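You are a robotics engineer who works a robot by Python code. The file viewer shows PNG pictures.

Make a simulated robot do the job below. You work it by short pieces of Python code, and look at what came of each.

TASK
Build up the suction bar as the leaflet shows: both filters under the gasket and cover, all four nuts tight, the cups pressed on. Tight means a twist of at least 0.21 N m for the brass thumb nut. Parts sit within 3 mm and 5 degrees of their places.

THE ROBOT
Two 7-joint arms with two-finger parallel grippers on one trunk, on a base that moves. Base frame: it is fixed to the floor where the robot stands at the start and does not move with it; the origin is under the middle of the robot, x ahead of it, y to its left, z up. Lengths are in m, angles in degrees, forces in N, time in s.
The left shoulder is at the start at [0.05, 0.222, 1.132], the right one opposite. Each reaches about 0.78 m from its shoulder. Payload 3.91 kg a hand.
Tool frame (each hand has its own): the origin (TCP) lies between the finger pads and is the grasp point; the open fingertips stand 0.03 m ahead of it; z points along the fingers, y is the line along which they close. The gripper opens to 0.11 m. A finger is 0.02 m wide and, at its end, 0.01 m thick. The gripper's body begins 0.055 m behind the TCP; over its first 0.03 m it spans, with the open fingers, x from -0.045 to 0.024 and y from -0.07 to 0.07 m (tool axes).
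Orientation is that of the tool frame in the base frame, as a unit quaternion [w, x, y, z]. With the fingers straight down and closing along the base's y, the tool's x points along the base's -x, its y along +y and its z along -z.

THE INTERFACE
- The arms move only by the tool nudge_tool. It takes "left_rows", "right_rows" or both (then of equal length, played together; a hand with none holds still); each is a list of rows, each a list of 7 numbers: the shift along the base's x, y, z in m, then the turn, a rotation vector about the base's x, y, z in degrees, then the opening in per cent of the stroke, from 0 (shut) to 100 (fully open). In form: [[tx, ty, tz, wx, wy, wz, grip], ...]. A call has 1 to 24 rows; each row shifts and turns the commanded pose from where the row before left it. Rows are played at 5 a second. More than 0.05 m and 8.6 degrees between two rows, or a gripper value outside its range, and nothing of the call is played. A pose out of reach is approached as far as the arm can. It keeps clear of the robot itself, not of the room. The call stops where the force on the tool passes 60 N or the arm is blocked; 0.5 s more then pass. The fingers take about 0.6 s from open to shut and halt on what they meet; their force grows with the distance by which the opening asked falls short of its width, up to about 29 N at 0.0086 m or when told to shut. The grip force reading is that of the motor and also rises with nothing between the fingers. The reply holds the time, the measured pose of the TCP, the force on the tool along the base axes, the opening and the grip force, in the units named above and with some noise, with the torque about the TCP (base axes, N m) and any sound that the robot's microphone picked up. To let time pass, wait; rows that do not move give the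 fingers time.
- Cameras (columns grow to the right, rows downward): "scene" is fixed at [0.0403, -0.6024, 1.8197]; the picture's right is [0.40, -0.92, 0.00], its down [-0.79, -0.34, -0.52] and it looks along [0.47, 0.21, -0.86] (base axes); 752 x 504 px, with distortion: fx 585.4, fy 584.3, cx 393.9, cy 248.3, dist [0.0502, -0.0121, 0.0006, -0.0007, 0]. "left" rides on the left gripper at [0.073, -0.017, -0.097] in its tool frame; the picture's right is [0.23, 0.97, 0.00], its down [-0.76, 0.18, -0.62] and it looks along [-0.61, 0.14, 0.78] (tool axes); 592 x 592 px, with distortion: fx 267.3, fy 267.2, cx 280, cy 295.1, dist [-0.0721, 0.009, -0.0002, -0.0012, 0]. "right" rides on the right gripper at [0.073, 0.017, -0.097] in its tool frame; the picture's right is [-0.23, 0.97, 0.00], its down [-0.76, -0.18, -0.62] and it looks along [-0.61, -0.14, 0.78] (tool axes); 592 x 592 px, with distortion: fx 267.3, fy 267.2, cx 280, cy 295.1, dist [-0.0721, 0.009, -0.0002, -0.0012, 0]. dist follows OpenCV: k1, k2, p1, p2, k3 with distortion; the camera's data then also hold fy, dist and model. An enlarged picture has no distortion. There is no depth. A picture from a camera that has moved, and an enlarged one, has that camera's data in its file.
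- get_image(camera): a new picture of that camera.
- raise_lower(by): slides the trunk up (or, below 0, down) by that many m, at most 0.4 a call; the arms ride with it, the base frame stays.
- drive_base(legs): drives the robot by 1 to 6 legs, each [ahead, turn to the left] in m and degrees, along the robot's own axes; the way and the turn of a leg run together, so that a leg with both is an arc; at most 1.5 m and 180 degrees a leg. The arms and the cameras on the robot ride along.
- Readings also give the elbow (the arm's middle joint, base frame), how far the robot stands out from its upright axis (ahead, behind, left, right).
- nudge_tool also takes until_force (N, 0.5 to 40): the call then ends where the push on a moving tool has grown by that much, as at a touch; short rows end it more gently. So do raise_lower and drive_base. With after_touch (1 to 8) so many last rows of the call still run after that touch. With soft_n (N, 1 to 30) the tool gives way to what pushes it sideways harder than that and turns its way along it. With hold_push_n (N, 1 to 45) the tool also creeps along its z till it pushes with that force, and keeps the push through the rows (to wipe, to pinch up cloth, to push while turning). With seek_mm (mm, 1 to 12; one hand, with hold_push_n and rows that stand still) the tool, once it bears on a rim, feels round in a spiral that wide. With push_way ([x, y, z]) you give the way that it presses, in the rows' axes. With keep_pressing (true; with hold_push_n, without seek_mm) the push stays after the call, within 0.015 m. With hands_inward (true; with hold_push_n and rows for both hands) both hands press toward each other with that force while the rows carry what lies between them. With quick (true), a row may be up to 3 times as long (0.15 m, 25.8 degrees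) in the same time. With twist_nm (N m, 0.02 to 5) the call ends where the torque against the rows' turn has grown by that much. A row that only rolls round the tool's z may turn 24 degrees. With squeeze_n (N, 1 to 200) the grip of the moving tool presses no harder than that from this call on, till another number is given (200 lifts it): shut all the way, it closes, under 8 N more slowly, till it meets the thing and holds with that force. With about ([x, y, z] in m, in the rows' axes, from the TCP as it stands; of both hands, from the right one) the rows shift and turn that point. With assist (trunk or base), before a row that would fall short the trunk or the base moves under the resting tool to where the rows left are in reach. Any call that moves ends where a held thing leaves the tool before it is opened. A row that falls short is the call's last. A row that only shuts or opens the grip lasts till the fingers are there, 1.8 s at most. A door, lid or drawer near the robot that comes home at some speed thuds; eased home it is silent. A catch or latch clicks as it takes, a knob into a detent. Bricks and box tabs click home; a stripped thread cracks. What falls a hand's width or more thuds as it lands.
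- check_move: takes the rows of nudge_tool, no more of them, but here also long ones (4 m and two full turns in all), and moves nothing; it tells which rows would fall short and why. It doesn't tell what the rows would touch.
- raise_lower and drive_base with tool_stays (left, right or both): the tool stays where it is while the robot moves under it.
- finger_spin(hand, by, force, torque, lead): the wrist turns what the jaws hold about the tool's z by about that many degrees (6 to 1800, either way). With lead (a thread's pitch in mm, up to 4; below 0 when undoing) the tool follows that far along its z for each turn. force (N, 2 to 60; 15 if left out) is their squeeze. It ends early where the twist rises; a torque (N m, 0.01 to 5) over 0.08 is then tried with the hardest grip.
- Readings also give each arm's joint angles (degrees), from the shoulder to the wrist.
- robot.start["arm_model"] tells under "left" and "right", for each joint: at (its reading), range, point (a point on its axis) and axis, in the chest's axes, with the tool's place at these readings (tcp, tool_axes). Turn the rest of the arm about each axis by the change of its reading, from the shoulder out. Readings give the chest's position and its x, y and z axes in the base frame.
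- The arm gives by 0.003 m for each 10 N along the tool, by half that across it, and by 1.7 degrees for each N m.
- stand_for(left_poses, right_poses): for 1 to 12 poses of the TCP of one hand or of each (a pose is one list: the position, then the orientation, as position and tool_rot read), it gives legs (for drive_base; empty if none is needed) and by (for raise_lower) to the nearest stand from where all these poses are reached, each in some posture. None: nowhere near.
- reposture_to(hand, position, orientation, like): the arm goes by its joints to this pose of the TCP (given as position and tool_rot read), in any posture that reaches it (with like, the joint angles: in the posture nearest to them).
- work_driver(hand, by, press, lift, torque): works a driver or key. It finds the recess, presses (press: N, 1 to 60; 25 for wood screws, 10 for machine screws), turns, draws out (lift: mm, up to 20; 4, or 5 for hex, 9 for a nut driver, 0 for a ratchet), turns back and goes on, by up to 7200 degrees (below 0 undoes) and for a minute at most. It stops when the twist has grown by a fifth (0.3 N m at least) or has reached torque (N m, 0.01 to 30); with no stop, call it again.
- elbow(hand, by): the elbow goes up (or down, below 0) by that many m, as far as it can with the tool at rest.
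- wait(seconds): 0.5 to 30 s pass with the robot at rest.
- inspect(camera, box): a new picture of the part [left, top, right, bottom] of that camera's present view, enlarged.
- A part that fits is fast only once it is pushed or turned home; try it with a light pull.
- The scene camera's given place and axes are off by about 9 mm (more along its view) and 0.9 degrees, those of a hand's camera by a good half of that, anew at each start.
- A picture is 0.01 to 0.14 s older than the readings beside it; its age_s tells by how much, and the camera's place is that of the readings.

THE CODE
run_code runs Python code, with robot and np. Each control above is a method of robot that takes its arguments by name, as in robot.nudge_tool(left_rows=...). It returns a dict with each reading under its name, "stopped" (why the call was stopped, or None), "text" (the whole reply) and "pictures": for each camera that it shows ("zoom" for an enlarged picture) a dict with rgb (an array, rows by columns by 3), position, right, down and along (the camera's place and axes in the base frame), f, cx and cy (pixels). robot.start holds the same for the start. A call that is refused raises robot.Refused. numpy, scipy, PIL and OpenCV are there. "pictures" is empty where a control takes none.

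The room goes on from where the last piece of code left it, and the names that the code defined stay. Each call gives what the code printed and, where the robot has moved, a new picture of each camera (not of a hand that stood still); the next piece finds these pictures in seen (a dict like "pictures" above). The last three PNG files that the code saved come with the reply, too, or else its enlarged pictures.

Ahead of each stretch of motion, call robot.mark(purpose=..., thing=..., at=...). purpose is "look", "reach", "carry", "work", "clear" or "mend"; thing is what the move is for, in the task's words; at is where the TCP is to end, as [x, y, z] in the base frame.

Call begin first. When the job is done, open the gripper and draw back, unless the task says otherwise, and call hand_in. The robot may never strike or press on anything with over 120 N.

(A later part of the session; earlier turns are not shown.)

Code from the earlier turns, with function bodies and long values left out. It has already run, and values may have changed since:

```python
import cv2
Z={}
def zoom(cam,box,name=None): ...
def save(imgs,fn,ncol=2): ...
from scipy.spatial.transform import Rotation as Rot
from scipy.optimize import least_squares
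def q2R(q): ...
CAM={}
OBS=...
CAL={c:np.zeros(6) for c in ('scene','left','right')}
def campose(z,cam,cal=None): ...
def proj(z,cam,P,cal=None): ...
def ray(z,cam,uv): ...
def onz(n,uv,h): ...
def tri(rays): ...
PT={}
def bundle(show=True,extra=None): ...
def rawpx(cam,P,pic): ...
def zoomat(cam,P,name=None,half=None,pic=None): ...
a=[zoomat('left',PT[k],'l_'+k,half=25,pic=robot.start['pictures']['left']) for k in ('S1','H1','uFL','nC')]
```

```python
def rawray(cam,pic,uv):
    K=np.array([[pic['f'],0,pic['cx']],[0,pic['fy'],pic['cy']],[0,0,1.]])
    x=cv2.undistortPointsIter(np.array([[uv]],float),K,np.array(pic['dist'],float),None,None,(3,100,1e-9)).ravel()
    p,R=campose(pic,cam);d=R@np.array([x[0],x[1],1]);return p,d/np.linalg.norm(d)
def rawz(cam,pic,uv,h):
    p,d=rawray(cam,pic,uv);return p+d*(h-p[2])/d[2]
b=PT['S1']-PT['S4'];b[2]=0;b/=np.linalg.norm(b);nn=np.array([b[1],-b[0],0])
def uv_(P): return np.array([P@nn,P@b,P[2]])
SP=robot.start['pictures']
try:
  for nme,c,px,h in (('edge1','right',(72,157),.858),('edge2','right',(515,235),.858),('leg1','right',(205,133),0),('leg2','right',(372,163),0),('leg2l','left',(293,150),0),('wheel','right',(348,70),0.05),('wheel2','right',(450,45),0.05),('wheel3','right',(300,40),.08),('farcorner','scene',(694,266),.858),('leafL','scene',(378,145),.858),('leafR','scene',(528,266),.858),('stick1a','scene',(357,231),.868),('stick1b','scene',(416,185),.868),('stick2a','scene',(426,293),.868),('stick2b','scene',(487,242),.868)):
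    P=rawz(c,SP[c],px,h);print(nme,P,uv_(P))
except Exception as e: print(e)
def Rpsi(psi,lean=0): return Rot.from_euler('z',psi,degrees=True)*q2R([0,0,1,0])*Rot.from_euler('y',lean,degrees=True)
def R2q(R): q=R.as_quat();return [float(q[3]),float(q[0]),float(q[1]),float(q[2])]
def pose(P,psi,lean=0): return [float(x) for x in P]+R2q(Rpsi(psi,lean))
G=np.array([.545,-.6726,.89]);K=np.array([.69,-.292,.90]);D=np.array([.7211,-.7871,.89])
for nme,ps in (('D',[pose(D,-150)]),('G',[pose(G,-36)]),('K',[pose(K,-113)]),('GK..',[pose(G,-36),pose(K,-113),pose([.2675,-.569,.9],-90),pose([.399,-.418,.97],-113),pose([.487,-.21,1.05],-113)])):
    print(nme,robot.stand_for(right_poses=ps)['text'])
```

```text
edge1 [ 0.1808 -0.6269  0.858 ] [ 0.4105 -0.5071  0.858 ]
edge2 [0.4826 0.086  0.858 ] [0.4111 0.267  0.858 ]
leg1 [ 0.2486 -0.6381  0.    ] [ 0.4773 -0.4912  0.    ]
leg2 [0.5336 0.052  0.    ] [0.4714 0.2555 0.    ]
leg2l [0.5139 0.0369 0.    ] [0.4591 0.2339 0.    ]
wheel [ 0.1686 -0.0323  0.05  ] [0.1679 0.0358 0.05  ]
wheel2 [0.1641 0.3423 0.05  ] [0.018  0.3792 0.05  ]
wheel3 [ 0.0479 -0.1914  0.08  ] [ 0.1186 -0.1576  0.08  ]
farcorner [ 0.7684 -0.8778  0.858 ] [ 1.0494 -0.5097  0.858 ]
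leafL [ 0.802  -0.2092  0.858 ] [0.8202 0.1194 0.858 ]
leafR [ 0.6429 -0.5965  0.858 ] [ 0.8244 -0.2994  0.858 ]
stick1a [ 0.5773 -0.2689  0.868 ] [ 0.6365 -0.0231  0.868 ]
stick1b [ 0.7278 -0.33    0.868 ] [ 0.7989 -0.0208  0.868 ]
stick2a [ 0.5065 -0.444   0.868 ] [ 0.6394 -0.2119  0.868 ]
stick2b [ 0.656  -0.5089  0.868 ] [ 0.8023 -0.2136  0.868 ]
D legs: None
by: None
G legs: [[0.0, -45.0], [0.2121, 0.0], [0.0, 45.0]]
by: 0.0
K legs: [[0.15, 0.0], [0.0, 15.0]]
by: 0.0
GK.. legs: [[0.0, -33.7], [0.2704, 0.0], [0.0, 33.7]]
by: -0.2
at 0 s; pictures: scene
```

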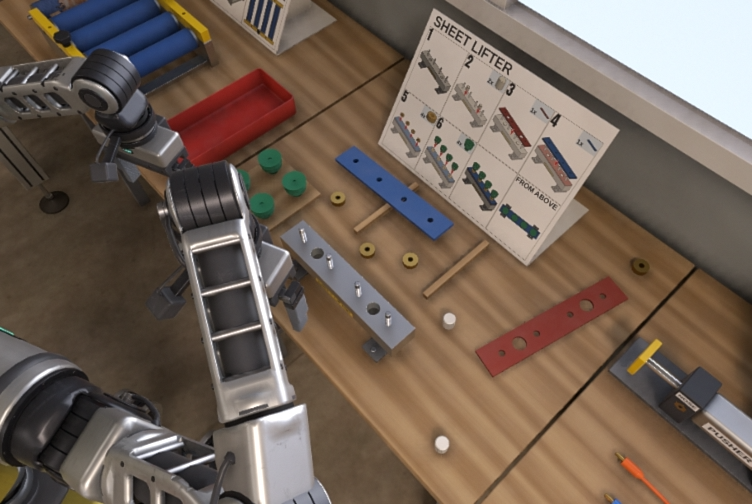

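```python
a=[zoom('right',[270,0,490,220],'rb'),zoom('right',[70,60,270,260],'rb2'),zoom('left',[220,0,460,240],'lb'),zoom('scene',[0,250,380,504],'sb')]
save(a,'p1.png')
def Rlean(psi,az,ang):
    # fingers lean by ang toward azimuth az
    ax=np.array([np.sin(np.radians(az)),-np.cos(np.radians(az)),0])
    return Rot.from_rotvec(ax*np.radians(ang))*Rpsi(psi)
for az in (-23,-40):
  for l in (15,25,35,45):
    R=Rlean(az-180,az,l);zt=R.as_matrix()[:,2]
    P=np.array([.7211,-.7871,.866])-zt*.02
    print(az,l,zt,robot.stand_for(right_poses=[list(map(float,P))+R2q(R)])['text'].replace('\n',' '))
print(robot.start['text'])
```

```text
-23 15 [ 0.2382 -0.1011 -0.9659] legs: [[0.0, -76.0], [0.3092, 0.0], [0.0, 106.0]] by: 0.0
-23 25 [ 0.389  -0.1651 -0.9063] legs: [[0.0, -76.0], [0.3092, 0.0], [0.0, 106.0]] by: -0.1
-23 35 [ 0.528  -0.2241 -0.8192] legs: [[0.0, -76.0], [0.3092, 0.0], [0.0, 106.0]] by: -0.1
-23 45 [ 0.6509 -0.2763 -0.7071] legs: [[0.0, -56.3], [0.2704, 0.0], [0.0, 56.3]] by: -0.1
-40 15 [ 0.1983 -0.1664 -0.9659] legs: [[0.0, -76.0], [0.3092, 0.0], [0.0, 106.0]] by: 0.0
-40 25 [ 0.3237 -0.2717 -0.9063] legs: [[0.0, -76.0], [0.3092, 0.0], [0.0, 106.0]] by: -0.1
-40 35 [ 0.4394 -0.3687 -0.8192] legs: [[0.0, -33.7], [0.2704, 0.0], [0.0, 48.7]] by: -0.2
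-40 45 [ 0.5417 -0.4545 -0.7071] legs: [[0.0, -33.7], [0.2704, 0.0], [0.0, 33.7]] by: -0.2
t: 0.0
left_position: [0.4014, -0.0432, 1.1168]
left_tool_rot: [0.0, 0.0, 1.0, 0.0]
left_contact_force: [0.4, 0.0, 0.0]
left_ft_torque: [0.0, -0.01, -0.04]
left_grip_width: 0.11
left_gripper_force: 0.0
left_joint angles: [102.5, 3.1, -71.8, 80.3, 99.9, -110.3, 81.0]
left_elbow: [0.3407, 0.2206, 1.203]
right_position: [0.2546, -0.312, 1.203]
right_tool_rot: [-0.001, 0.0, 1.0, 0.001]
right_contact_force: [-0.5, -0.6, -0.4]
right_ft_torque: [0.0, 0.01, -0.02]
right_grip_width: 0.11
right_gripper_force: 0.1
right_joint angles: [8.0, 118.4, 33.6, 116.0, -43.2, 109.3, -138.8]
right_elbow: [0.0458, -0.4784, 1.2821]
trunk travel left (down, up): [-0.374, 0.109]
robot x, y, heading: [0.0005, 0.0037, 0.3]
stands out: [0.446, 0.293, 0.293, 0.552]
chest position: [-0.0, 0.0005, 1.1325]
chest axes: [[1.0, 0.0, 0.0], [0.0, 1.0, 0.0], [0.0, 0.0, 1.0]]
at 0 s; pictures: scene, p1.png
```

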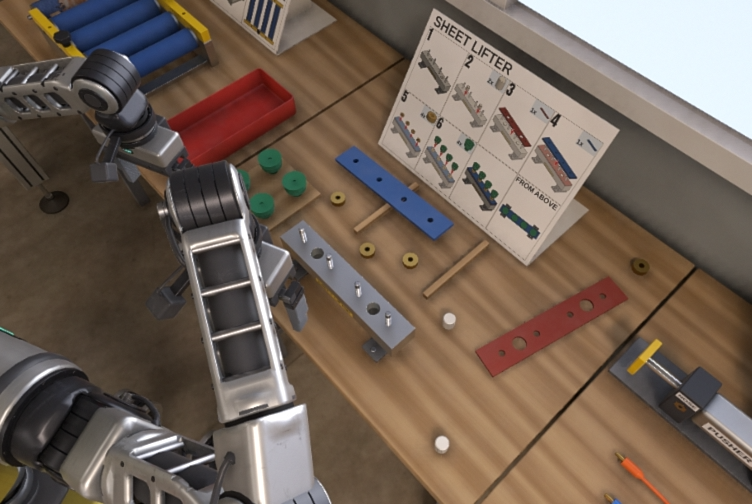

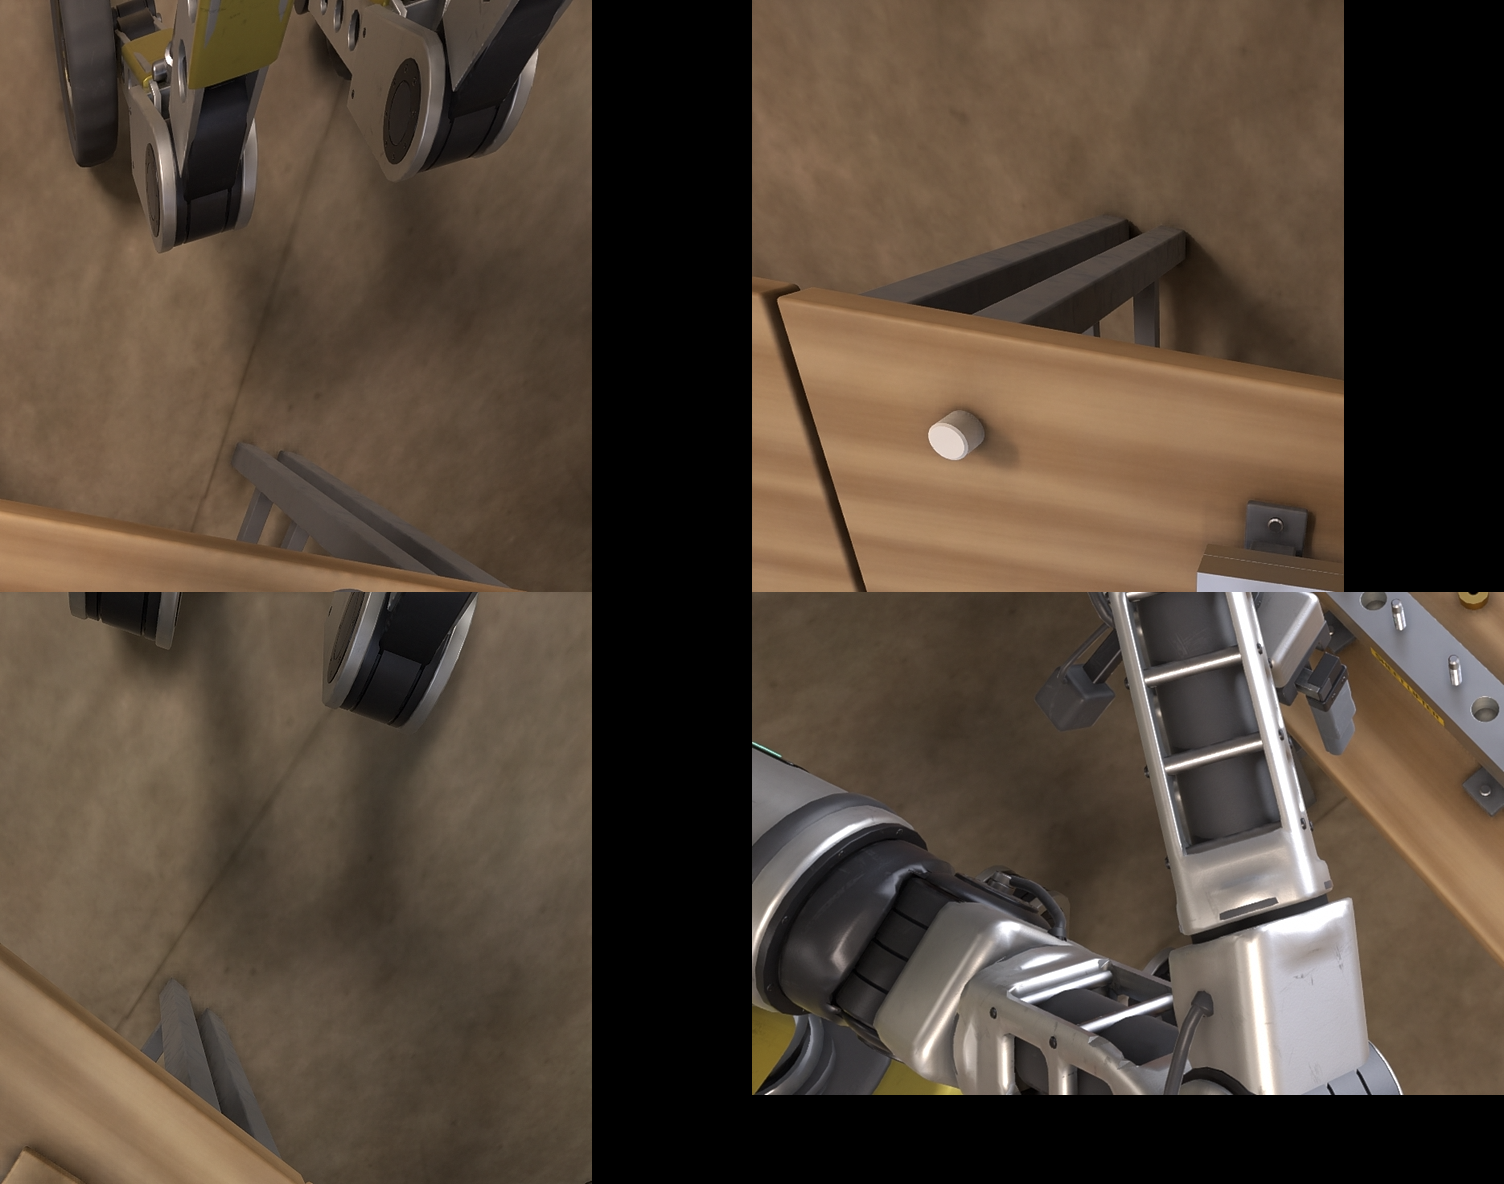

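```python
from scipy.spatial.transform import Slerp
LAST=dict(robot.start)
def upd(r,hand=None,show=True):
    global LAST
    LAST.update({k:v for k,v in r.items() if k!='pictures'})
    if show:
        skip=('trunk travel','stands out','chest axes','left_elbow','right_elbow','robot x')
        other={'left':'right_','right':'left_',None:'###'}[hand]
        print(' | '.join(l for l in r['text'].split('\n') if not l.startswith(skip) and not l.startswith(other)))
    return r
def cur(h): return np.array(LAST[h+'_position']),q2R(LAST[h+'_tool_rot'])
GRIP={'left':100.,'right':100.}
def pct(w): return float(np.clip(w/0.11*100,0,100))
def plan(h,pts,R=None,w=None,v=0.2,rnd=0.04,rspan=(0,1),gspan=(0,1),n=None,start=None):
    p0,R0=cur(h) if start is None else start
    pts=[p0]+[np.array(p,float) for p in pts]
    path=[pts[0]]
    for i in range(1,len(pts)-1):
        a,c,d=pts[i-1],pts[i],pts[i+1];la,ld=np.linalg.norm(a-c),np.linalg.norm(d-c)
        A=c+(a-c)/la*min(rnd,la*.5);Dd=c+(d-c)/ld*min(rnd,ld*.5)
        path+=[(1-t)**2*A+2*t*(1-t)*c+t*t*Dd for t in np.linspace(0,1,12)]
    path.append(pts[-1]);path=np.array(path)
    s=np.r_[0,np.cumsum(np.linalg.norm(np.diff(path,axis=0),axis=1)+1e-12)];L=s[-1]
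    rv=np.zeros(3) if R is None else (R*R0.inv()).as_rotvec(degrees=True)
    def ease(t,a=.25):
        t=np.clip(t,0,1);vm=1/(1-a)
        return np.where(t<a,vm*t*t/(2*a),np.where(t>1-a,1-vm*(1-t)**2/(2*a),vm*(t-a/2)))
    g0=GRIP[h];g1=g0 if w is None else pct(w)
    N=n or max(2,int(np.ceil(L/(v*.2*.75))))
    while True:
        t=np.linspace(0,1,N+1);S=ease(t)*L
        P=np.stack([np.interp(S,s,path[:,k]) for k in range(3)],1)
        fr=ease((t-rspan[0])/(rspan[1]-rspan[0]),.15)
        fg=np.clip((t-gspan[0])/(gspan[1]-gspan[0]),0,1)
        dP=np.diff(P,axis=0);dR=np.diff(fr)[:,None]*rv
        if np.linalg.norm(dP,axis=1).max()<=.049 and np.linalg.norm(dR,axis=1).max()<=8.5: break
        N+=1
    return [[float(x) for x in np.r_[dP[i],dR[i],g0+(g1-g0)*fg[i+1]]] for i in range(N)]
def play(h,rows,show=True,**kw):
    for i in range(0,len(rows),24):
        r=robot.nudge_tool(**{h+'_rows':rows[i:i+24]},**kw);GRIP[h]=rows[i:i+24][-1][6]
        upd(r,h,show and (i+24>=len(rows) or r['stopped'] is not None))
        if r['stopped']: print('STOPPED',r['stopped']);break
    return r
def chk(h,rows): print(len(rows),robot.check_move(**{h+'_rows':rows[:24]})['text'])
def mark(p,t,at): robot.mark(purpose=p,thing=t,at=[round(float(x),4) for x in at])
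PSI=np.degrees(np.arctan2(nn[1],nn[0]))-90;print(PSI)
RB=Rpsi(PSI)
up=lambda P,z:np.array([P[0],P[1],z])
tgt=up(PT['F2'],0.955)
rows=plan('right',[up(PT['F2'],1.02),tgt],RB,w=0.045,rnd=.1,rspan=(0,.92))
chk('right',rows)
p0,R0=cur('right')
seq=[up(PT['F2'],0.9),up(PT['H2'],1.02),up(PT['H2'],.96),up(PT['F1'],.9),up(PT['H1'],1.03),up(PT['H1'],.96)]
rr=[];pp=p0
for i,q in enumerate(seq):
    rr.append([*map(float,q-pp),0,0,PSI if i==0 else 0,40]);pp=q
chk('right',rr)
```

```text
-112.89650717699436
17 every row is in reach
6 every row is in reach
at 0 s; pictures: scene
```

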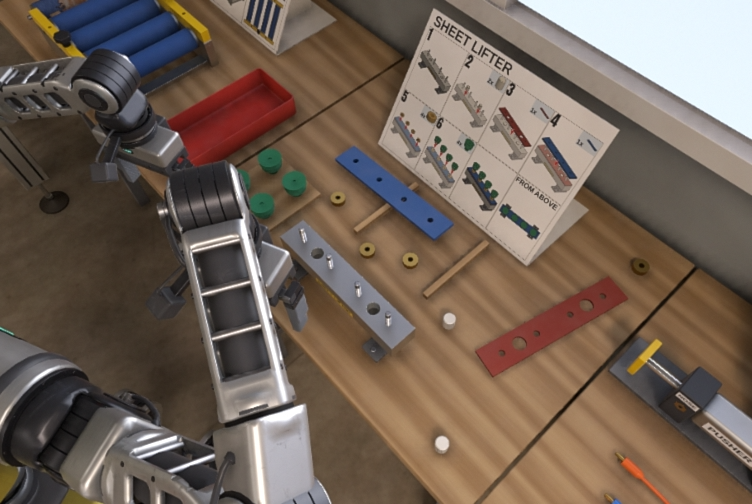

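```python
mark('reach','first filter',up(PT['F2'],0.903))
r=play('right',rows)
print(r['pictures'].keys())
pic=robot.get_image(camera='right')['pictures']['right']
a=[zoomat('right',PT['F2'],'a_F2',pic=pic)]
print(proj(Z['a_F2'],'right',PT['F2']))
for k in ('F1','S4','cNR'): print(k,rawpx('right',PT[k],pic))
a.append(zoomat('scene',cur('right')[0]-[0,0,.03],'a_s'))
save(a,'p1.png')
```

```text
t: 3.7 | right_position: [0.268, -0.5686, 0.9553] | right_tool_rot: [-0.003, 0.832, 0.554, -0.002] | right_contact_force: [-0.3, 0.3, -0.2] | right_ft_torque: [0.0, -0.02, 0.04] | right_grip_width: 0.0454 | right_gripper_force: 0.0 | right_joint angles: [28.6, 115.9, -49.8, 98.9, -69.1, 69.8, -79.0] | right joints allow a turn about the tool's z of: [290.0, -90.0] | chest position: [-0.0, 0.0005, 1.132]
dict_keys([])
[295.3654 300.5464]
F1 [1021.9167 -784.5236]
S4 [-10795.5186  87360.6031]
cNR [  296.2181 -1293.021 ]
at 4 s; pictures: scene, right, p1.png
```

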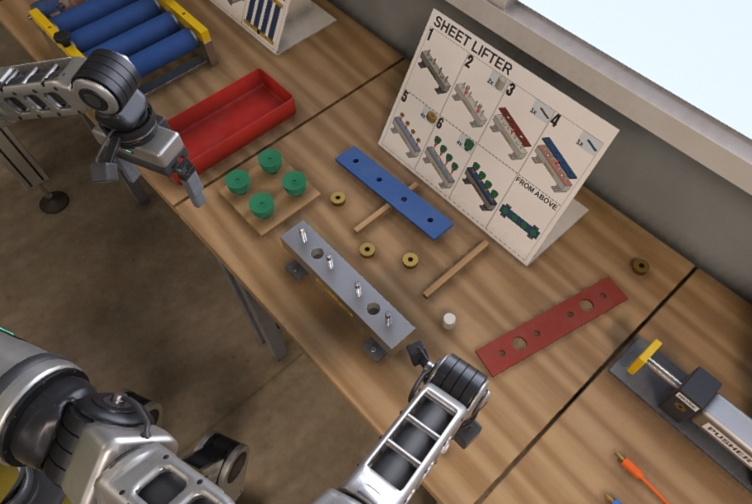

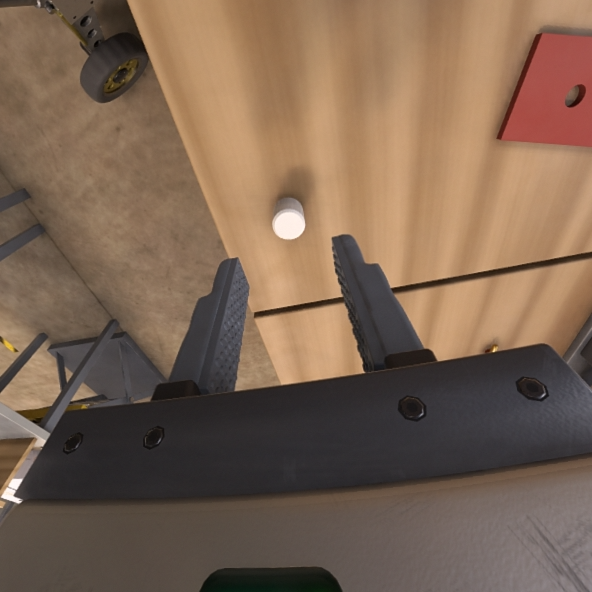

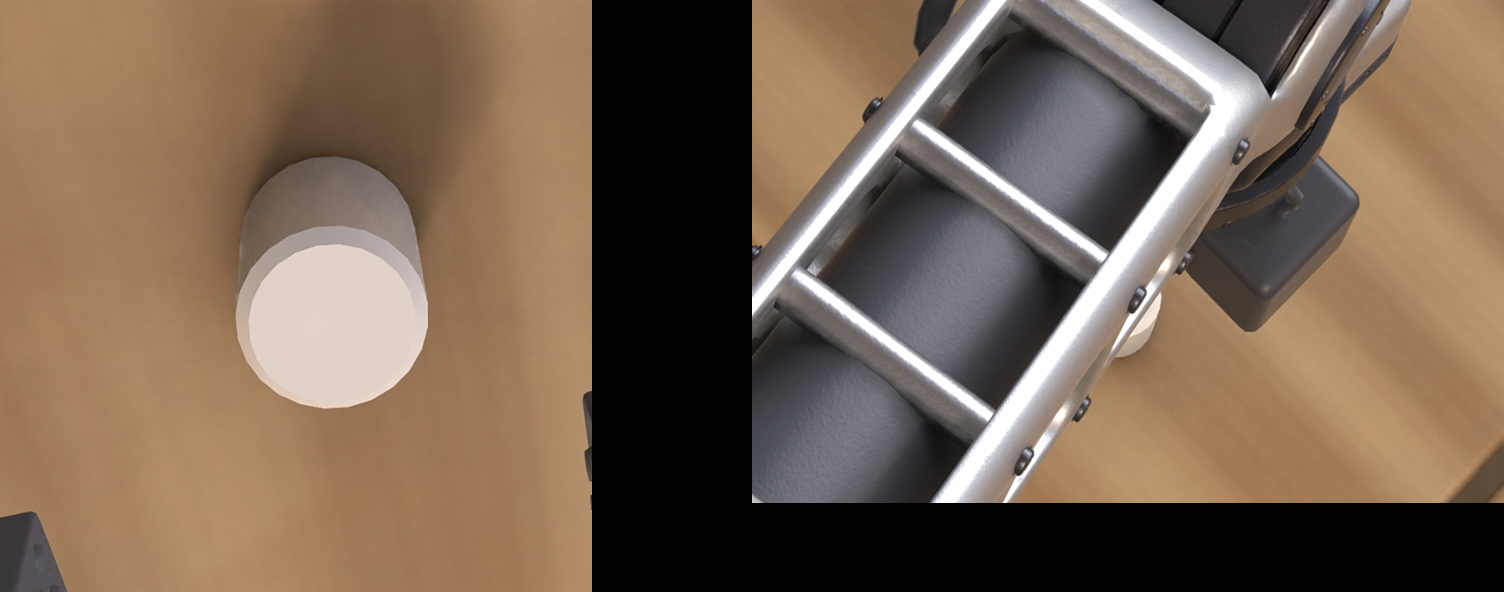

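```python
a=[zoom('right',[205,245,265,305],'a_fl'),zoom('right',[320,225,380,285],'a_fr'),zoom('right',[462,22,592,152],'a_g'),zoom('left',[140,212,200,272],'l_fl'),zoom('left',[360,258,420,318],'l_fr')]
for k in ('a_fl','a_fr','a_g'): CAM[k]='right'
for k in ('l_fl','l_fr'): CAM[k]='left'
def draw(n,pts,col=(255,0,0),img=None,line=False):
    im=(Z[n]['rgb'] if img is None else img).copy()
    uv=proj(Z[n],CAM[n],np.array(pts).reshape(-1,3))
    if line: cv2.polylines(im,[np.round(uv*16).astype(np.int32)],True,col,1,cv2.LINE_AA,4)
    else:
        for u in uv:
            if np.abs(u).max()<5000: cv2.drawMarker(im,(int(round(u[0])),int(round(u[1]))),col,cv2.MARKER_CROSS,11,1)
    return im
def toolpts(h,pts): p,R=cur(h);return p+R.apply(np.array(pts,float))
ims=[]
for n,h,sg in (('a_fl','right',-1),('a_fr','right',1),('l_fl','left',-1),('l_fr','left',1)):
    w=LAST[h+'_grip_width']/2*sg
    ims.append(draw(n,toolpts(h,[[.01,w,.03],[-.01,w,.03],[-.01,w,0],[.01,w,0]]),line=True))
save(ims[:2]+[Z['a_g']]+ims[2:],'p1.png',3)
```

```text
at 4 s; pictures: p1.png
```

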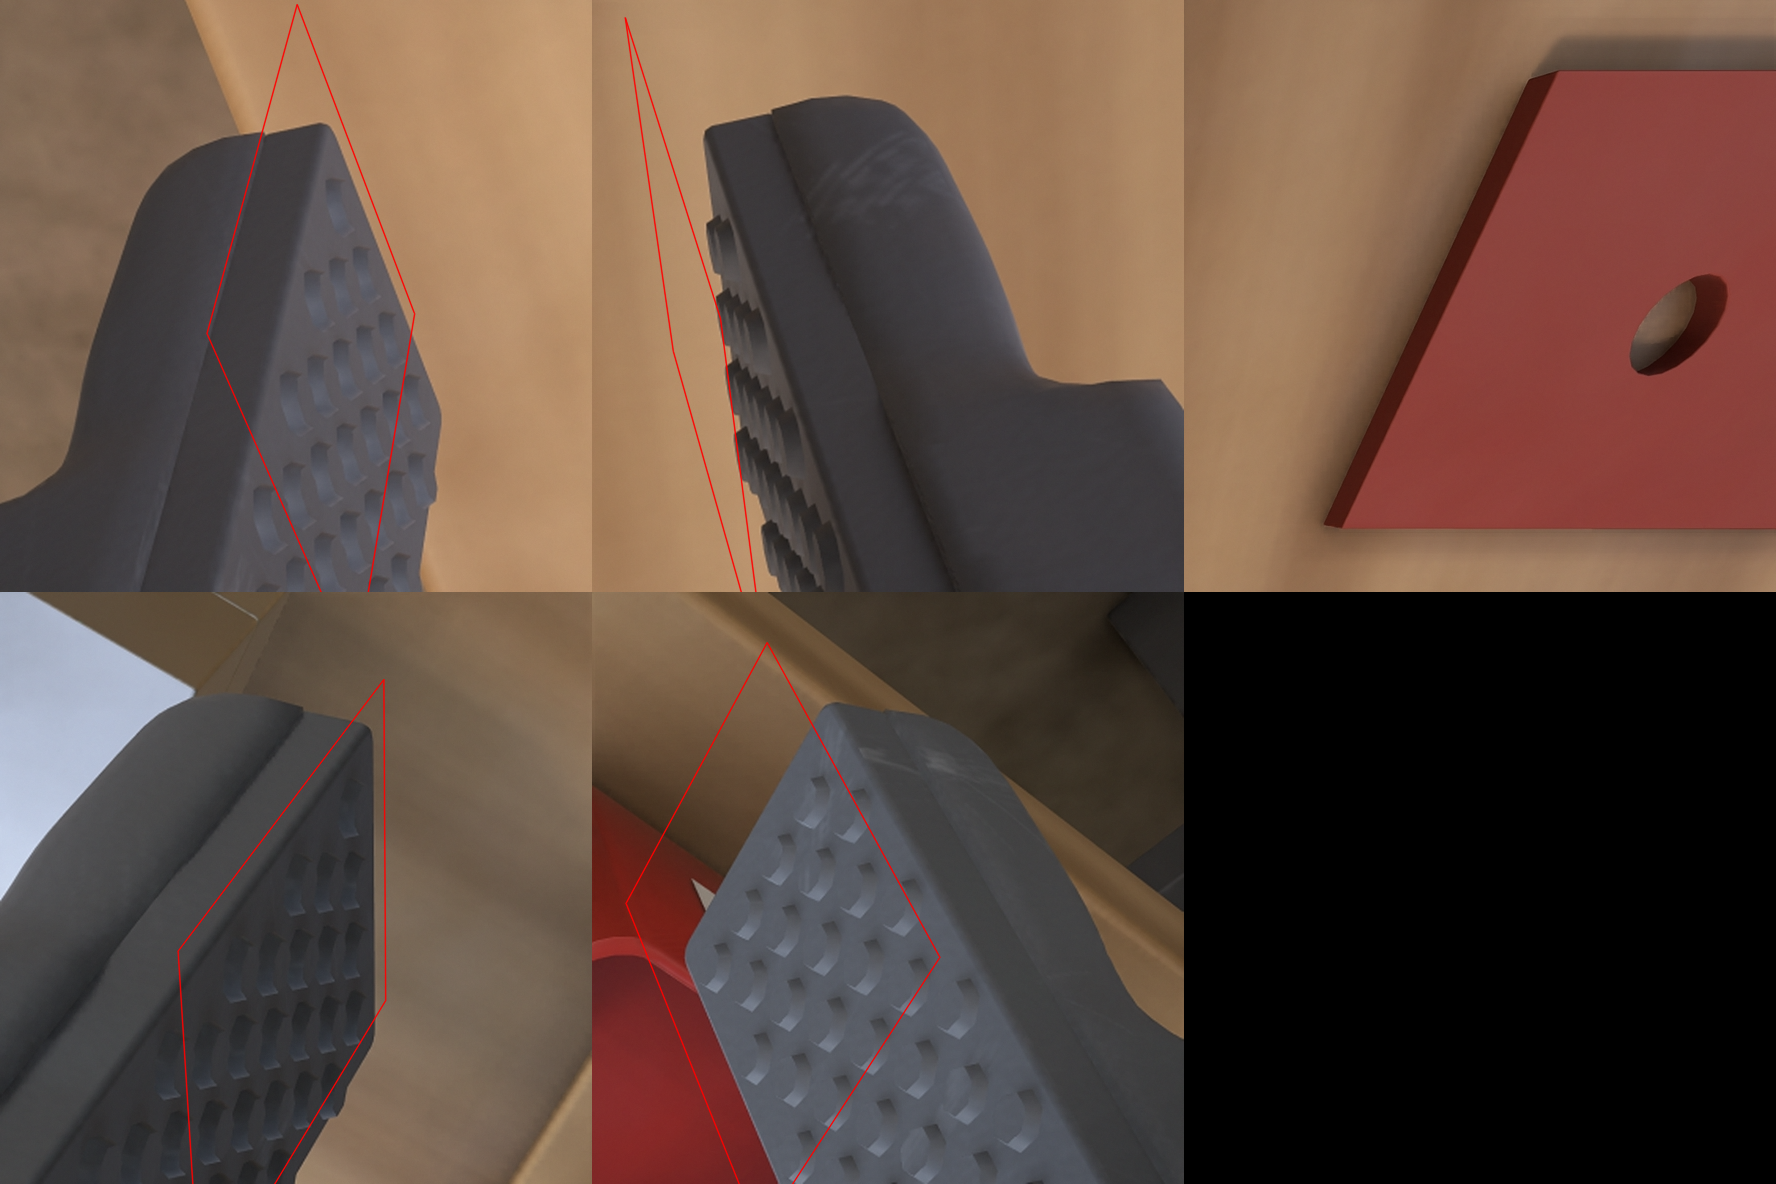

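```python
FOBS=[]
def fobs(n,h,sx,sy,uv):
    p,R=cur(h);FOBS.append((n,h,p,R,LAST[h+'_grip_width'],sx,sy,np.array(uv,float)))
fobs('a_fl','right',1,-1,(328,120));fobs('a_fl','right',-1,-1,(443,412));fobs('a_fr','right',1,1,(111,127))
fobs('l_fl','left',1,-1,(373,134));fobs('l_fl','left',-1,-1,(375,451));fobs('l_fr','left',1,1,(234,107));fobs('l_fr','left',-1,1,(91,363))
OBS['a_F2']=dict(F2=(332.5,324.5))
OBS['a_g']=dict(gc1=(374,71),gc2=(158,527),g1=(494.5,325))
OBS['gask']=dict(g1=(134.5,369.5),g2=(280,287),g3=(419,207),g4=(554,129),b1=(208,327),b2=(488,167),gc1=(27,358),gc2=(100,463),gc3=(661,138),gc4=(580,44))
OBS['nut4']=dict(nD=(387,242))
OBS['s_F1']=dict(F1=(384,252));OBS['s_nB']=dict(nB=(379.5,252.5));OBS['s_uFR']=dict(uFR=(378.5,254));OBS['s_S4']=dict(S4=(375,252.5),H2=(189.5,195))
OBS['l_S1']=dict(S1=(304.5,306));OBS['l_H1']=dict(H1=(299,306.5));OBS['l_uFL']=dict(uFL=(298.5,295));OBS['l_nC']=dict(nC=(289.5,302))
VP={}
def vkey(z): return tuple(np.round(z['position'],4))
def bundle(show=True,extra=None,only=None):
    global FP
    names={}
    for n,o in OBS.items():
        for k in o: names.setdefault(k,[]).append(n)
    names={k:v for k,v in names.items() if len({tuple(np.round(Z[n]['position'],2)) for n in v})>1}
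    ks=list(names);cams=list(CAL)
    views=list({vkey(Z[n]) for n in OBS if CAM[n]!='scene'})
    nk=len(ks);o1=21+3*nk
    x0=np.concatenate([CAL[c] for c in cams]+[[.01,.0008,.03]]+[tri([ray(Z[n],CAM[n],OBS[n][k]) for n in names[k]]) for k in ks]+[np.zeros(6*len(views))])
    lab=[]
    def res(x):
        cal={c:x[6*i:6*i+6] for i,c in enumerate(cams)};P={k:x[21+3*i:24+3*i] for i,k in enumerate(ks)}
        V={v:x[o1+6*i:o1+6*i+6] for i,v in enumerate(views)}
        r=[];lab.clear()
        for n,o in OBS.items():
            kk=[k for k in o if k in P]
            if not kk: continue
            s=max(1.0,Z[n]['f']*(0.0003 if CAM[n]=='scene' else .0008))
            r.append(((proj(Z[n],CAM[n],np.array([P[k] for k in kk]),cal[CAM[n]]+V.get(vkey(Z[n]),0))-np.array([o[k] for k in kk]))/s).ravel())
            lab.extend([(n,k) for k in kk for _ in (0,1)])
        a,d,zt=x[18:21]
        for n,h,p,R,w,sx,sy,uv in FOBS:
            r.append((proj(Z[n],h,p+R.apply([sx*a,sy*(w/2+d),zt]),cal[h])-uv)/(Z[n]['f']*.002));lab.extend([(n,'fing')]*2)
        r.append((x[18:21]-[.01,.0008,.03])/[.001,.001,.0006])
        for c in cams:
            s=1 if c=='scene' else .6
            r.append(cal[c]/(s*np.array([.005,.005,.008,.009,.009,.009])))
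        for v in views: r.append(V[v]/np.array([.0004]*3+[.002]*3))
        if extra: r.append(np.array(extra(P)))
        return np.concatenate(r)
    s=least_squares(res,x0,x_scale=1e-3,loss='soft_l1',f_scale=2)
    sd=np.sqrt(np.diag(np.linalg.inv(s.jac.T@s.jac)))
    for i,c in enumerate(cams): CAL[c]=s.x[6*i:6*i+6]
    for i,k in enumerate(ks): PT[k]=s.x[21+3*i:24+3*i]
    FP=s.x[18:21]
    print('rms %.2f'%np.sqrt(np.mean(s.fun**2)),[(lab[i] if i<len(lab) else i-len(lab),round(s.fun[i],1)) for i in np.argsort(-np.abs(s.fun))[:4]],'finger',FP*1e3)
    if show:
        for i,c in enumerate(cams): print(c,np.round(CAL[c][:3]*1e3,1),np.round(np.degrees(CAL[c][3:]),2),'sd',np.round(sd[6*i:6*i+3]*1e3,1))
        for i,k in enumerate(ks):
            if only is None or k in only: print(k,PT[k],np.round(sd[21+3*i:24+3*i]*1e3,1))
    return s
def extra(P):
    r=[]
    for grp in (('S1','S2','S3','S4'),('H1','H2','cFL','cNL','cFR','cNR'),('nA','nB','nC','nD'),('F1','F2'),('uFL','uFR','uNR','uNL'),('g1','g2','g3','g4','b1','b2','gc1','gc2')):
        g=[P[k][2] for k in grp if k in P];r+=[(z-np.mean(g))/.0002 for z in g]
    for k,f in (('S2',1/3),('S3',2/3),('H1',1/6),('H2',5/6)):
        r+=list((P[k]-(P['S1']*(1-f)+P['S4']*f))[:2]/.00015)
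    return r
s=bundle(extra=extra)
print(np.linalg.norm(PT['S1']-PT['S4'])/3)
```

```text
rms 0.57 [(('gask', 'gc2'), np.float64(3.1)), (np.int64(17), np.float64(2.1)), (('gask', 'gc1'), np.float64(-2.1)), (np.int64(16), np.float64(-2.1))] finger [ 9.4871  0.1896 29.6738]
scene [-6.1  5.3 -3.8] [ 0.64 -0.42 -0.13] sd [2.6 2.3 2. ]
left [-1.3 -3.1  3.1] [-0.05  0.14  0.03] sd [0.5 0.6 0.9]
right [-4.8 -6.2 10.2] [ 0.08 -0.1   0.35] sd [0.4 0.6 1.2]
S1 [ 0.4885 -0.2134  0.9589] [0.9 0.6 1.4]
S2 [ 0.4588 -0.2827  0.9588] [0.7 0.6 1.4]
H1 [ 0.4736 -0.248   0.9186] [0.8 0.6 1.5]
cFL [ 0.5276 -0.1897  0.9186] [1.1 0.8 1.5]
cNL [ 0.4781 -0.1686  0.9186] [1.  0.8 1.5]
nB [ 0.55   -0.3083  0.859 ] [1.1 0.8 1.8]
S3 [ 0.4291 -0.3519  0.9588] [0.6 0.6 1.4]
S4 [ 0.3995 -0.4212  0.9589] [0.6 0.6 1.4]
H2 [ 0.4143 -0.3865  0.9186] [0.6 0.6 1.5]
cFR [ 0.4092 -0.4657  0.9186] [0.6 0.7 1.5]
cNR [ 0.3601 -0.4449  0.9185] [0.6 0.6 1.5]
F1 [ 0.4716 -0.5069  0.8718] [0.8 0.9 1.5]
uFL [ 0.6477 -0.0435  0.8934] [1.9 0.9 2.2]
uFR [ 0.6161 -0.1174  0.8934] [1.7 0.8 2.2]
uNR [ 0.5424 -0.086   0.8934] [1.5 0.8 2.2]
C1 [ 0.7398 -0.1914  0.8591] [2.4 1.4 2.7]
C2 [ 0.7092 -0.2605  0.8658] [2.1 1.2 2.5]
C3 [ 0.6801 -0.3291  0.8709] [1.9 1.1 2.4]
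C4 [ 0.6486 -0.398   0.8791] [1.6 1.1 2.2]
nA [ 0.6381 -0.2005  0.859 ] [1.5 1.  1.8]
kFL [ 0.7781 -0.1684  0.8569] [2.7 1.5 2.9]
kNL [ 0.7324 -0.146   0.8534] [2.6 1.5 2.8]
kFR [ 0.6594 -0.4423  0.8802] [1.6 1.1 2.2]
kNR [ 0.6104 -0.4221  0.8807] [1.5 1.  2.2]
nC [ 0.5623 -0.3933  0.8589] [1.1 0.9 1.8]
F2 [ 0.2668 -0.5729  0.8717] [0.6 0.7 1.4]
gc1 [ 0.4425 -0.5684  0.8498] [1.  0.9 1.9]
gc2 [ 0.4105 -0.6121  0.8499] [0.9 1.  1.9]
g1 [ 0.4569 -0.6124  0.85  ] [1.1 1.1 1.9]
0.07534512789085372
at 4 s; pictures: none, as the robot has not moved
```

```python
def virt(pic,cam,uv,name,mag=10,size=592):
    K=np.array([[pic['f'],0,pic['cx']],[0,pic['fy'],pic['cy']],[0,0,1.]]);d=np.array(pic['dist'],float)
    x=cv2.undistortPointsIter(np.array([[uv]],float),K,d,None,None,(3,100,1e-9)).ravel()
    f=pic['f']*mag;cx=size/2-f*x[0];cy=size/2-f*x[1]
    m1,m2=cv2.initUndistortRectifyMap(K,d,None,np.array([[f,0,cx],[0,f,cy],[0,0,1]]),(size,size),cv2.CV_32FC1)
    z={k:pic[k] for k in('position','right','down','along')};z.update(f=f,cx=cx,cy=cy,rgb=cv2.remap(pic['rgb'],m1,m2,cv2.INTER_CUBIC))
    Z[name]=z;CAM[name]=cam;return z
virt(SP['right'],'right',(182,288),'v1');virt(SP['right'],'right',(412,240),'v2')
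virt(seen['right'],'right',(235,275),'v3');virt(seen['right'],'right',(350,255),'v4')
p0=np.array(robot.start['right_position']);R0=q2R(robot.start['right_tool_rot'])
ims=[]
for n,sg in (('v1',-1),('v2',1)):
    y=sg*(.055+FP[1]);ims.append(draw(n,p0+R0.apply([[FP[0],y,FP[2]],[-FP[0],y,FP[2]],[-FP[0],y,0],[FP[0],y,0]]),line=True))
for n,sg in (('v3',-1),('v4',1)):
    y=sg*(.0227+FP[1]);ims.append(draw(n,toolpts('right',[[FP[0],y,FP[2]],[-FP[0],y,FP[2]],[-FP[0],y,0],[FP[0],y,0]]),line=True))
save(ims,'p1.png')
```

```text
at 4 s; pictures: p1.png
```

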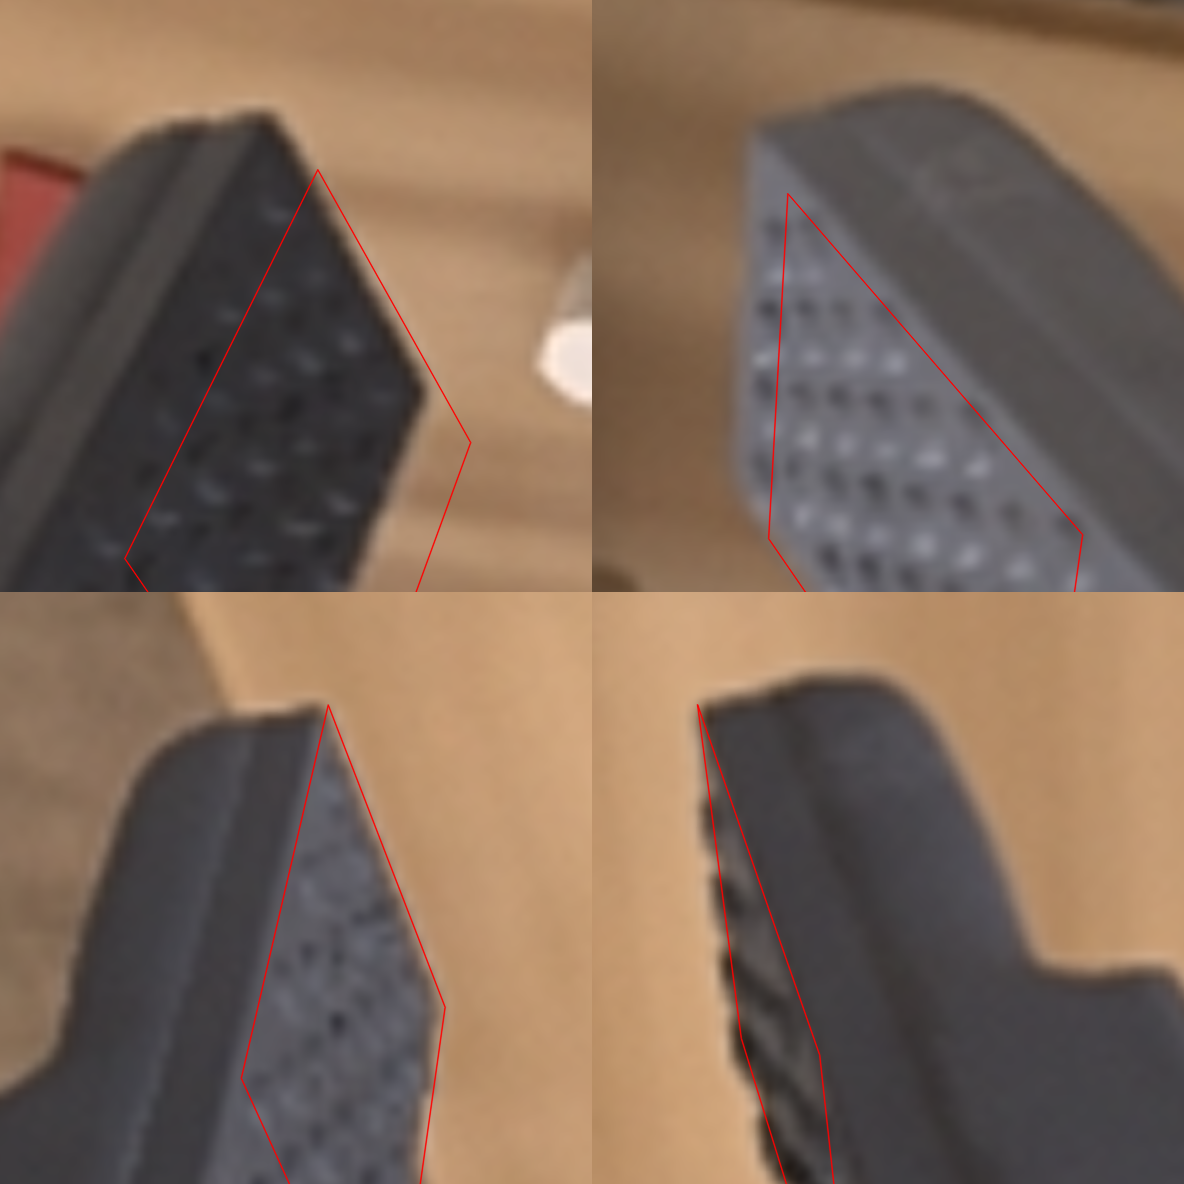

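```python
def intool(z,p,R):
    Rc=np.array([z['right'],z['down'],z['along']]).T
    return R.inv().apply(z['position']-p),(R.inv()*Rot.from_matrix(Rc)).as_rotvec(degrees=True)
print(intool(SP['right'],p0,R0))
for z in (Z['a_F2'],Z['a_fl'],Z['a_fr'],Z['a_g'],seen['right'],pic): print(z['position'],intool(z,*cur('right')))
print(intool(SP['left'],np.array(robot.start['left_position']),q2R(robot.start['left_tool_rot'])),intool(Z['l_fl'],*cur('left')))
r=robot.get_image(camera='right');print(r['text'],r.keys(),r['pictures']['right']['position'])
print(LAST['right_tool_rot'])
```

```text
(array([ 0.0742,  0.0163, -0.097 ]), array([-27.4565, -34.4997,  98.7269]))
[ 0.3113 -0.5111  1.052 ] (array([ 0.0698,  0.0171, -0.0968]), array([-27.4156, -34.3153,  98.8637]))
[ 0.3113 -0.5111  1.052 ] (array([ 0.0698,  0.0171, -0.0968]), array([-27.4156, -34.3153,  98.8637]))
[ 0.3113 -0.5111  1.052 ] (array([ 0.0698,  0.0171, -0.0968]), array([-27.4156, -34.3153,  98.8637]))
[ 0.3113 -0.5111  1.052 ] (array([ 0.0698,  0.0171, -0.0968]), array([-27.4156, -34.3153,  98.8637]))
[ 0.3113 -0.5111  1.052 ] (array([ 0.0698,  0.0171, -0.0968]), array([-27.4156, -34.3153,  98.8637]))
[ 0.3113 -0.5111  1.052 ] (array([ 0.0698,  0.0171, -0.0968]), array([-27.4156, -34.3153,  98.8637]))
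(array([ 0.0729, -0.0173, -0.0971]), array([-32.4963, -25.8002,  73.7367])) (array([ 0.073 , -0.0174, -0.0971]), array([-32.4937, -25.7986,  73.7343]))
taken dict_keys(['stopped', 'text', 'taken', 'pictures']) [ 0.3113 -0.5111  1.052 ]
[-0.003, 0.832, 0.554, -0.002]
at 4 s; pictures: none, as the robot has not moved
```

```python
r=upd(robot.wait(seconds=0.5))
z=robot.get_image(camera='right')['pictures']['right'];print(z['position'],intool(z,*cur('right')))
z=robot.get_image(camera='left')['pictures']['left'];print(z['position'],intool(z,*cur('left')))
```

```text
t: 4.2 | left_position: [0.4014, -0.0432, 1.1168] | left_tool_rot: [0.0, 0.0, 1.0, 0.0] | left_contact_force: [-0.4, -0.6, 0.5] | left_mean force: [-0.31, 0.15, -0.2] | left_ft_torque: [-0.01, 0.0, -0.01] | left_grip_width: 0.11 | left_gripper_force: 0.0 | left_joint angles: [102.6, 3.1, -71.8, 80.3, 99.9, -110.4, 81.0] | right_position: [0.2679, -0.5685, 0.9552] | right_tool_rot: [-0.003, 0.832, 0.554, -0.002] | right_contact_force: [0.1, 1.0, 0.2] | right_mean force: [0.0, 0.12, 0.03] | right_ft_torque: [0.02, -0.01, 0.0] | right_grip_width: 0.0454 | right_gripper_force: 0.0 | right_joint angles: [28.6, 115.9, -49.8, 98.9, -69.2, 69.8, -79.0] | chest position: [-0.0, 0.0005, 1.132]
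[ 0.3112 -0.5109  1.0518] (array([ 0.0698,  0.017 , -0.0967]), array([-27.4981, -34.2858,  98.7752]))
[ 0.3284 -0.0605  1.2139] (array([ 0.073 , -0.0173, -0.0971]), array([-32.4937, -25.8031,  73.7404]))
at 4 s; pictures: scene
```

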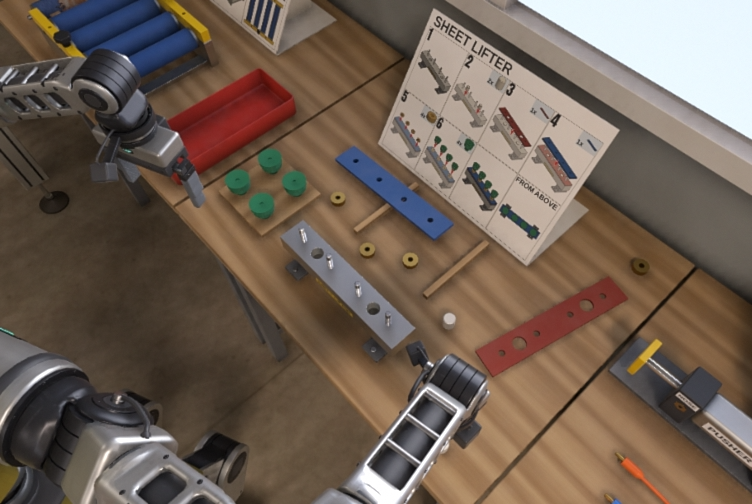

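```python
MP={'left':np.array([.073,-.0173,-.0971]),'right':np.array([.073,.0173,-.0971])}
ML=Rot.from_rotvec([-32.494,-25.80,73.737],degrees=True).as_matrix()
MRm=np.diag([1,-1,1])@ML@np.diag([-1,1,1])
MR={'left':Rot.from_matrix(ML),'right':Rot.from_matrix(MRm)};print(MR['right'].as_rotvec(degrees=True))
def camtool(z,h):
    Rc=Rot.from_matrix(np.array([z['right'],z['down'],z['along']]).T);R=Rc*MR[h].inv()
    return z['position']-R.apply(MP[h]),R
def fk(h,q,chest=None):
    m=robot.start['arm_model'][h];R=Rot.identity();t=np.zeros(3)
    for a0,a,p,ax in zip(m['at'],q,m['point'],m['axis']):
        Ri=Rot.from_rotvec(np.array(ax)/np.linalg.norm(ax)*np.radians(a-a0));ti=np.array(p)-Ri.apply(p)
        t=t+R.apply(ti);R=R*Ri
    return R.apply(m['tcp'])+t,R
print('fk',fk('right',LAST['right_joint angles'])[0]+LAST['chest position'],'read',cur('right')[0],'cam',camtool(Z['a_F2'],'right')[0])
FOBS=[(n,h,*camtool(Z[n],h),w,sx,sy,uv) for n,h,p,R,w,sx,sy,uv in FOBS]
def fobs(n,h,sx,sy,uv,w=None):
    FOBS.append((n,h,*camtool(Z[n],h),w or LAST[h+'_grip_width'],sx,sy,np.array(uv,float)))
fobs('v1','right',1,-1,(273,108),.11);fobs('v1','right',-1,-1,(429,392),.11);fobs('v2','right',1,1,(156,122),.11);fobs('v2','right',-1,1,(138,482),.11)
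s=bundle(extra=extra,only=('S1','S4','H1','H2','F1','F2','nB','g1'));print('A cost',s.cost,np.linalg.norm(PT['S1']-PT['S4'])/3)
import copy
keep=(copy.deepcopy(CAL),copy.deepcopy(PT),{n:Z[n]['position'].copy() for n in Z},list(FOBS))
dA=cur('right')[0]-camtool(Z['a_F2'],'right')[0];d0=p0-camtool(Z['r1'],'right')[0];print(d0,dA)
for n in Z:
    if CAM.get(n)=='right': Z[n]['position']=Z[n]['position']+(dA if n[0]=='a' else d0)
FOBS=[(n,h,*camtool(Z[n],h),w,sx,sy,uv) for n,h,p,R,w,sx,sy,uv in FOBS]
s=bundle(extra=extra,only=('S1','S4','H1','H2','F1','F2','nB','g1'));print('B cost',s.cost,np.linalg.norm(PT['S1']-PT['S4'])/3)
print('B: filter from tool',PT['F2']-camtool(Z['a_F2'],'right')[0])
CAL,PT,_,FOBS=keep
for n in Z: Z[n]['position']=keep[2][n]
print('A: filter from tool',PT['F2']-camtool(Z['a_F2'],'right')[0])
```

```text
[-27.4123 -34.5247  98.7795]
fk [ 0.2674 -0.5697  0.9561] read [ 0.2679 -0.5685  0.9552] cam [ 0.2668 -0.5714  0.9548]
rms 0.52 [(('gask', 'gc2'), np.float64(3.2)), (('gask', 'gc1'), np.float64(-1.9)), (np.int64(17), np.float64(1.8)), (('gask', 'g1'), np.float64(1.5))] finger [ 9.7228  0.8421 29.7742]
scene [-6.3  1.2 -6.1] [ 0.48 -0.41 -0.25] sd [2.6 2.2 1.9]
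left [-1.5 -2.9  1.4] [-0.02  0.17 -0.04] sd [0.5 0.6 0.9]
right [-4.  -3.7  8.6] [ 0.16 -0.1   0.26] sd [0.4 0.5 0.9]
S1 [ 0.488  -0.2134  0.9611] [0.8 0.6 1.2]
H1 [ 0.4732 -0.248   0.9208] [0.8 0.6 1.3]
nB [ 0.5497 -0.3083  0.8611] [1.1 0.7 1.6]
S4 [ 0.3998 -0.4212  0.9612] [0.6 0.6 1.2]
H2 [ 0.4144 -0.3866  0.9208] [0.6 0.6 1.3]
F1 [ 0.4717 -0.5071  0.8743] [0.8 0.8 1.3]
F2 [ 0.2671 -0.5736  0.8743] [0.5 0.7 1.3]
g1 [ 0.4572 -0.6128  0.8525] [1.1 1.  1.8]
A cost 28.32212247433271 0.0752602669067468
[0.0011 0.0009 0.0001] [0.0011 0.0029 0.0004]
rms 0.52 [(('gask', 'gc2'), np.float64(3.2)), (np.int64(17), np.float64(1.9)), (('gask', 'gc1'), np.float64(-1.8)), (('gask', 'g1'), np.float64(1.6))] finger [ 9.6926  0.7034 29.75  ]
scene [-7.   0.6 -1.5] [ 0.5  -0.49 -0.27] sd [2.6 2.2 1.9]
left [-1.6 -3.   1.8] [-0.04  0.21 -0.05] sd [0.5 0.6 0.9]
right [-4.2 -3.7  9.1] [ 0.18 -0.02  0.25] sd [0.4 0.5 0.9]
S1 [ 0.4876 -0.2122  0.9622] [0.8 0.6 1.2]
H1 [ 0.4729 -0.2467  0.9221] [0.8 0.6 1.3]
nB [ 0.5491 -0.3065  0.8626] [1.1 0.7 1.6]
S4 [ 0.4    -0.4191  0.9622] [0.6 0.6 1.2]
H2 [ 0.4145 -0.3846  0.9221] [0.6 0.6 1.3]
F1 [ 0.4717 -0.5043  0.8755] [0.8 0.8 1.3]
F2 [ 0.2682 -0.5707  0.8755] [0.5 0.7 1.3]
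g1 [ 0.4573 -0.6095  0.8539] [1.1 1.  1.8]
B cost 28.973697989865904 0.07489041076989637
B: filter from tool [ 0.0003 -0.0022 -0.0797]
A: filter from tool [ 0.0003 -0.0022 -0.0806]
at 4 s; pictures: none, as the robot has not moved
```

```python
VREAD={vkey(Z['r1']):p0,vkey(Z['a_F2']):cur('right')[0]}
def look(h,P,name,half=None):
    pic=robot.get_image(camera=h)['pictures'][h]
    z=zoomat(h,P,name,half=half,pic=pic);VREAD[vkey(z)]=cur(h)[0];return z
def ctool(h): return camtool(robot.get_image(camera=h)['pictures'][h],h)
def still(h,w,n=1,**kw): return play(h,[[0,0,0,0,0,0,pct(w)]]*n,**kw)
t=cur('right')[0]+[.0003,-.0022,-.059]
mark('reach','first filter',t)
play('right',plan('right',[t],RB,w=.036,v=.1))
still('right',0,squeeze_n=12)
look('right',PT['F2'],'b_F2')
print(ctool('right')[0],cur('right')[0],proj(Z['b_F2'],'right',PT['F2']))
save([draw('b_F2',PT['F2'])],'p1.png')
```

```text
t: 5.5 | right_position: [0.2683, -0.5718, 0.8948] | right_tool_rot: [0.003, 0.834, 0.551, 0.002] | right_contact_force: [-0.2, 0.0, -0.1] | right_ft_torque: [-0.02, -0.01, -0.01] | right_grip_width: 0.0353 | right_gripper_force: 0.1 | right_joint angles: [26.4, 111.0, -55.7, 98.1, -73.0, 61.0, -77.5] | right joints allow a turn about the tool's z of: [310.0, -90.0] | chest position: [-0.0, 0.0005, 1.132]
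t: 7.2 | right_position: [0.2683, -0.5716, 0.8946] | right_tool_rot: [0.003, 0.834, 0.551, 0.002] | right_contact_force: [-0.3, -0.2, -0.4] | right_mean force: [0.23, -0.1, -0.04] | right_ft_torque: [-0.01, -0.03, 0.0] | right_grip_width: 0.0 | right_gripper_force: 0.0 | right_joint angles: [26.4, 111.0, -55.7, 98.1, -73.0, 60.9, -77.5] | right joints allow a turn about the tool's z of: [310.0, -90.0] | chest position: [-0.0, 0.0005, 1.132]
[ 0.2672 -0.5722  0.8949] [ 0.2683 -0.5716  0.8946] [293.9902 296.7482]
at 7 s; pictures: scene, right, p1.png
```

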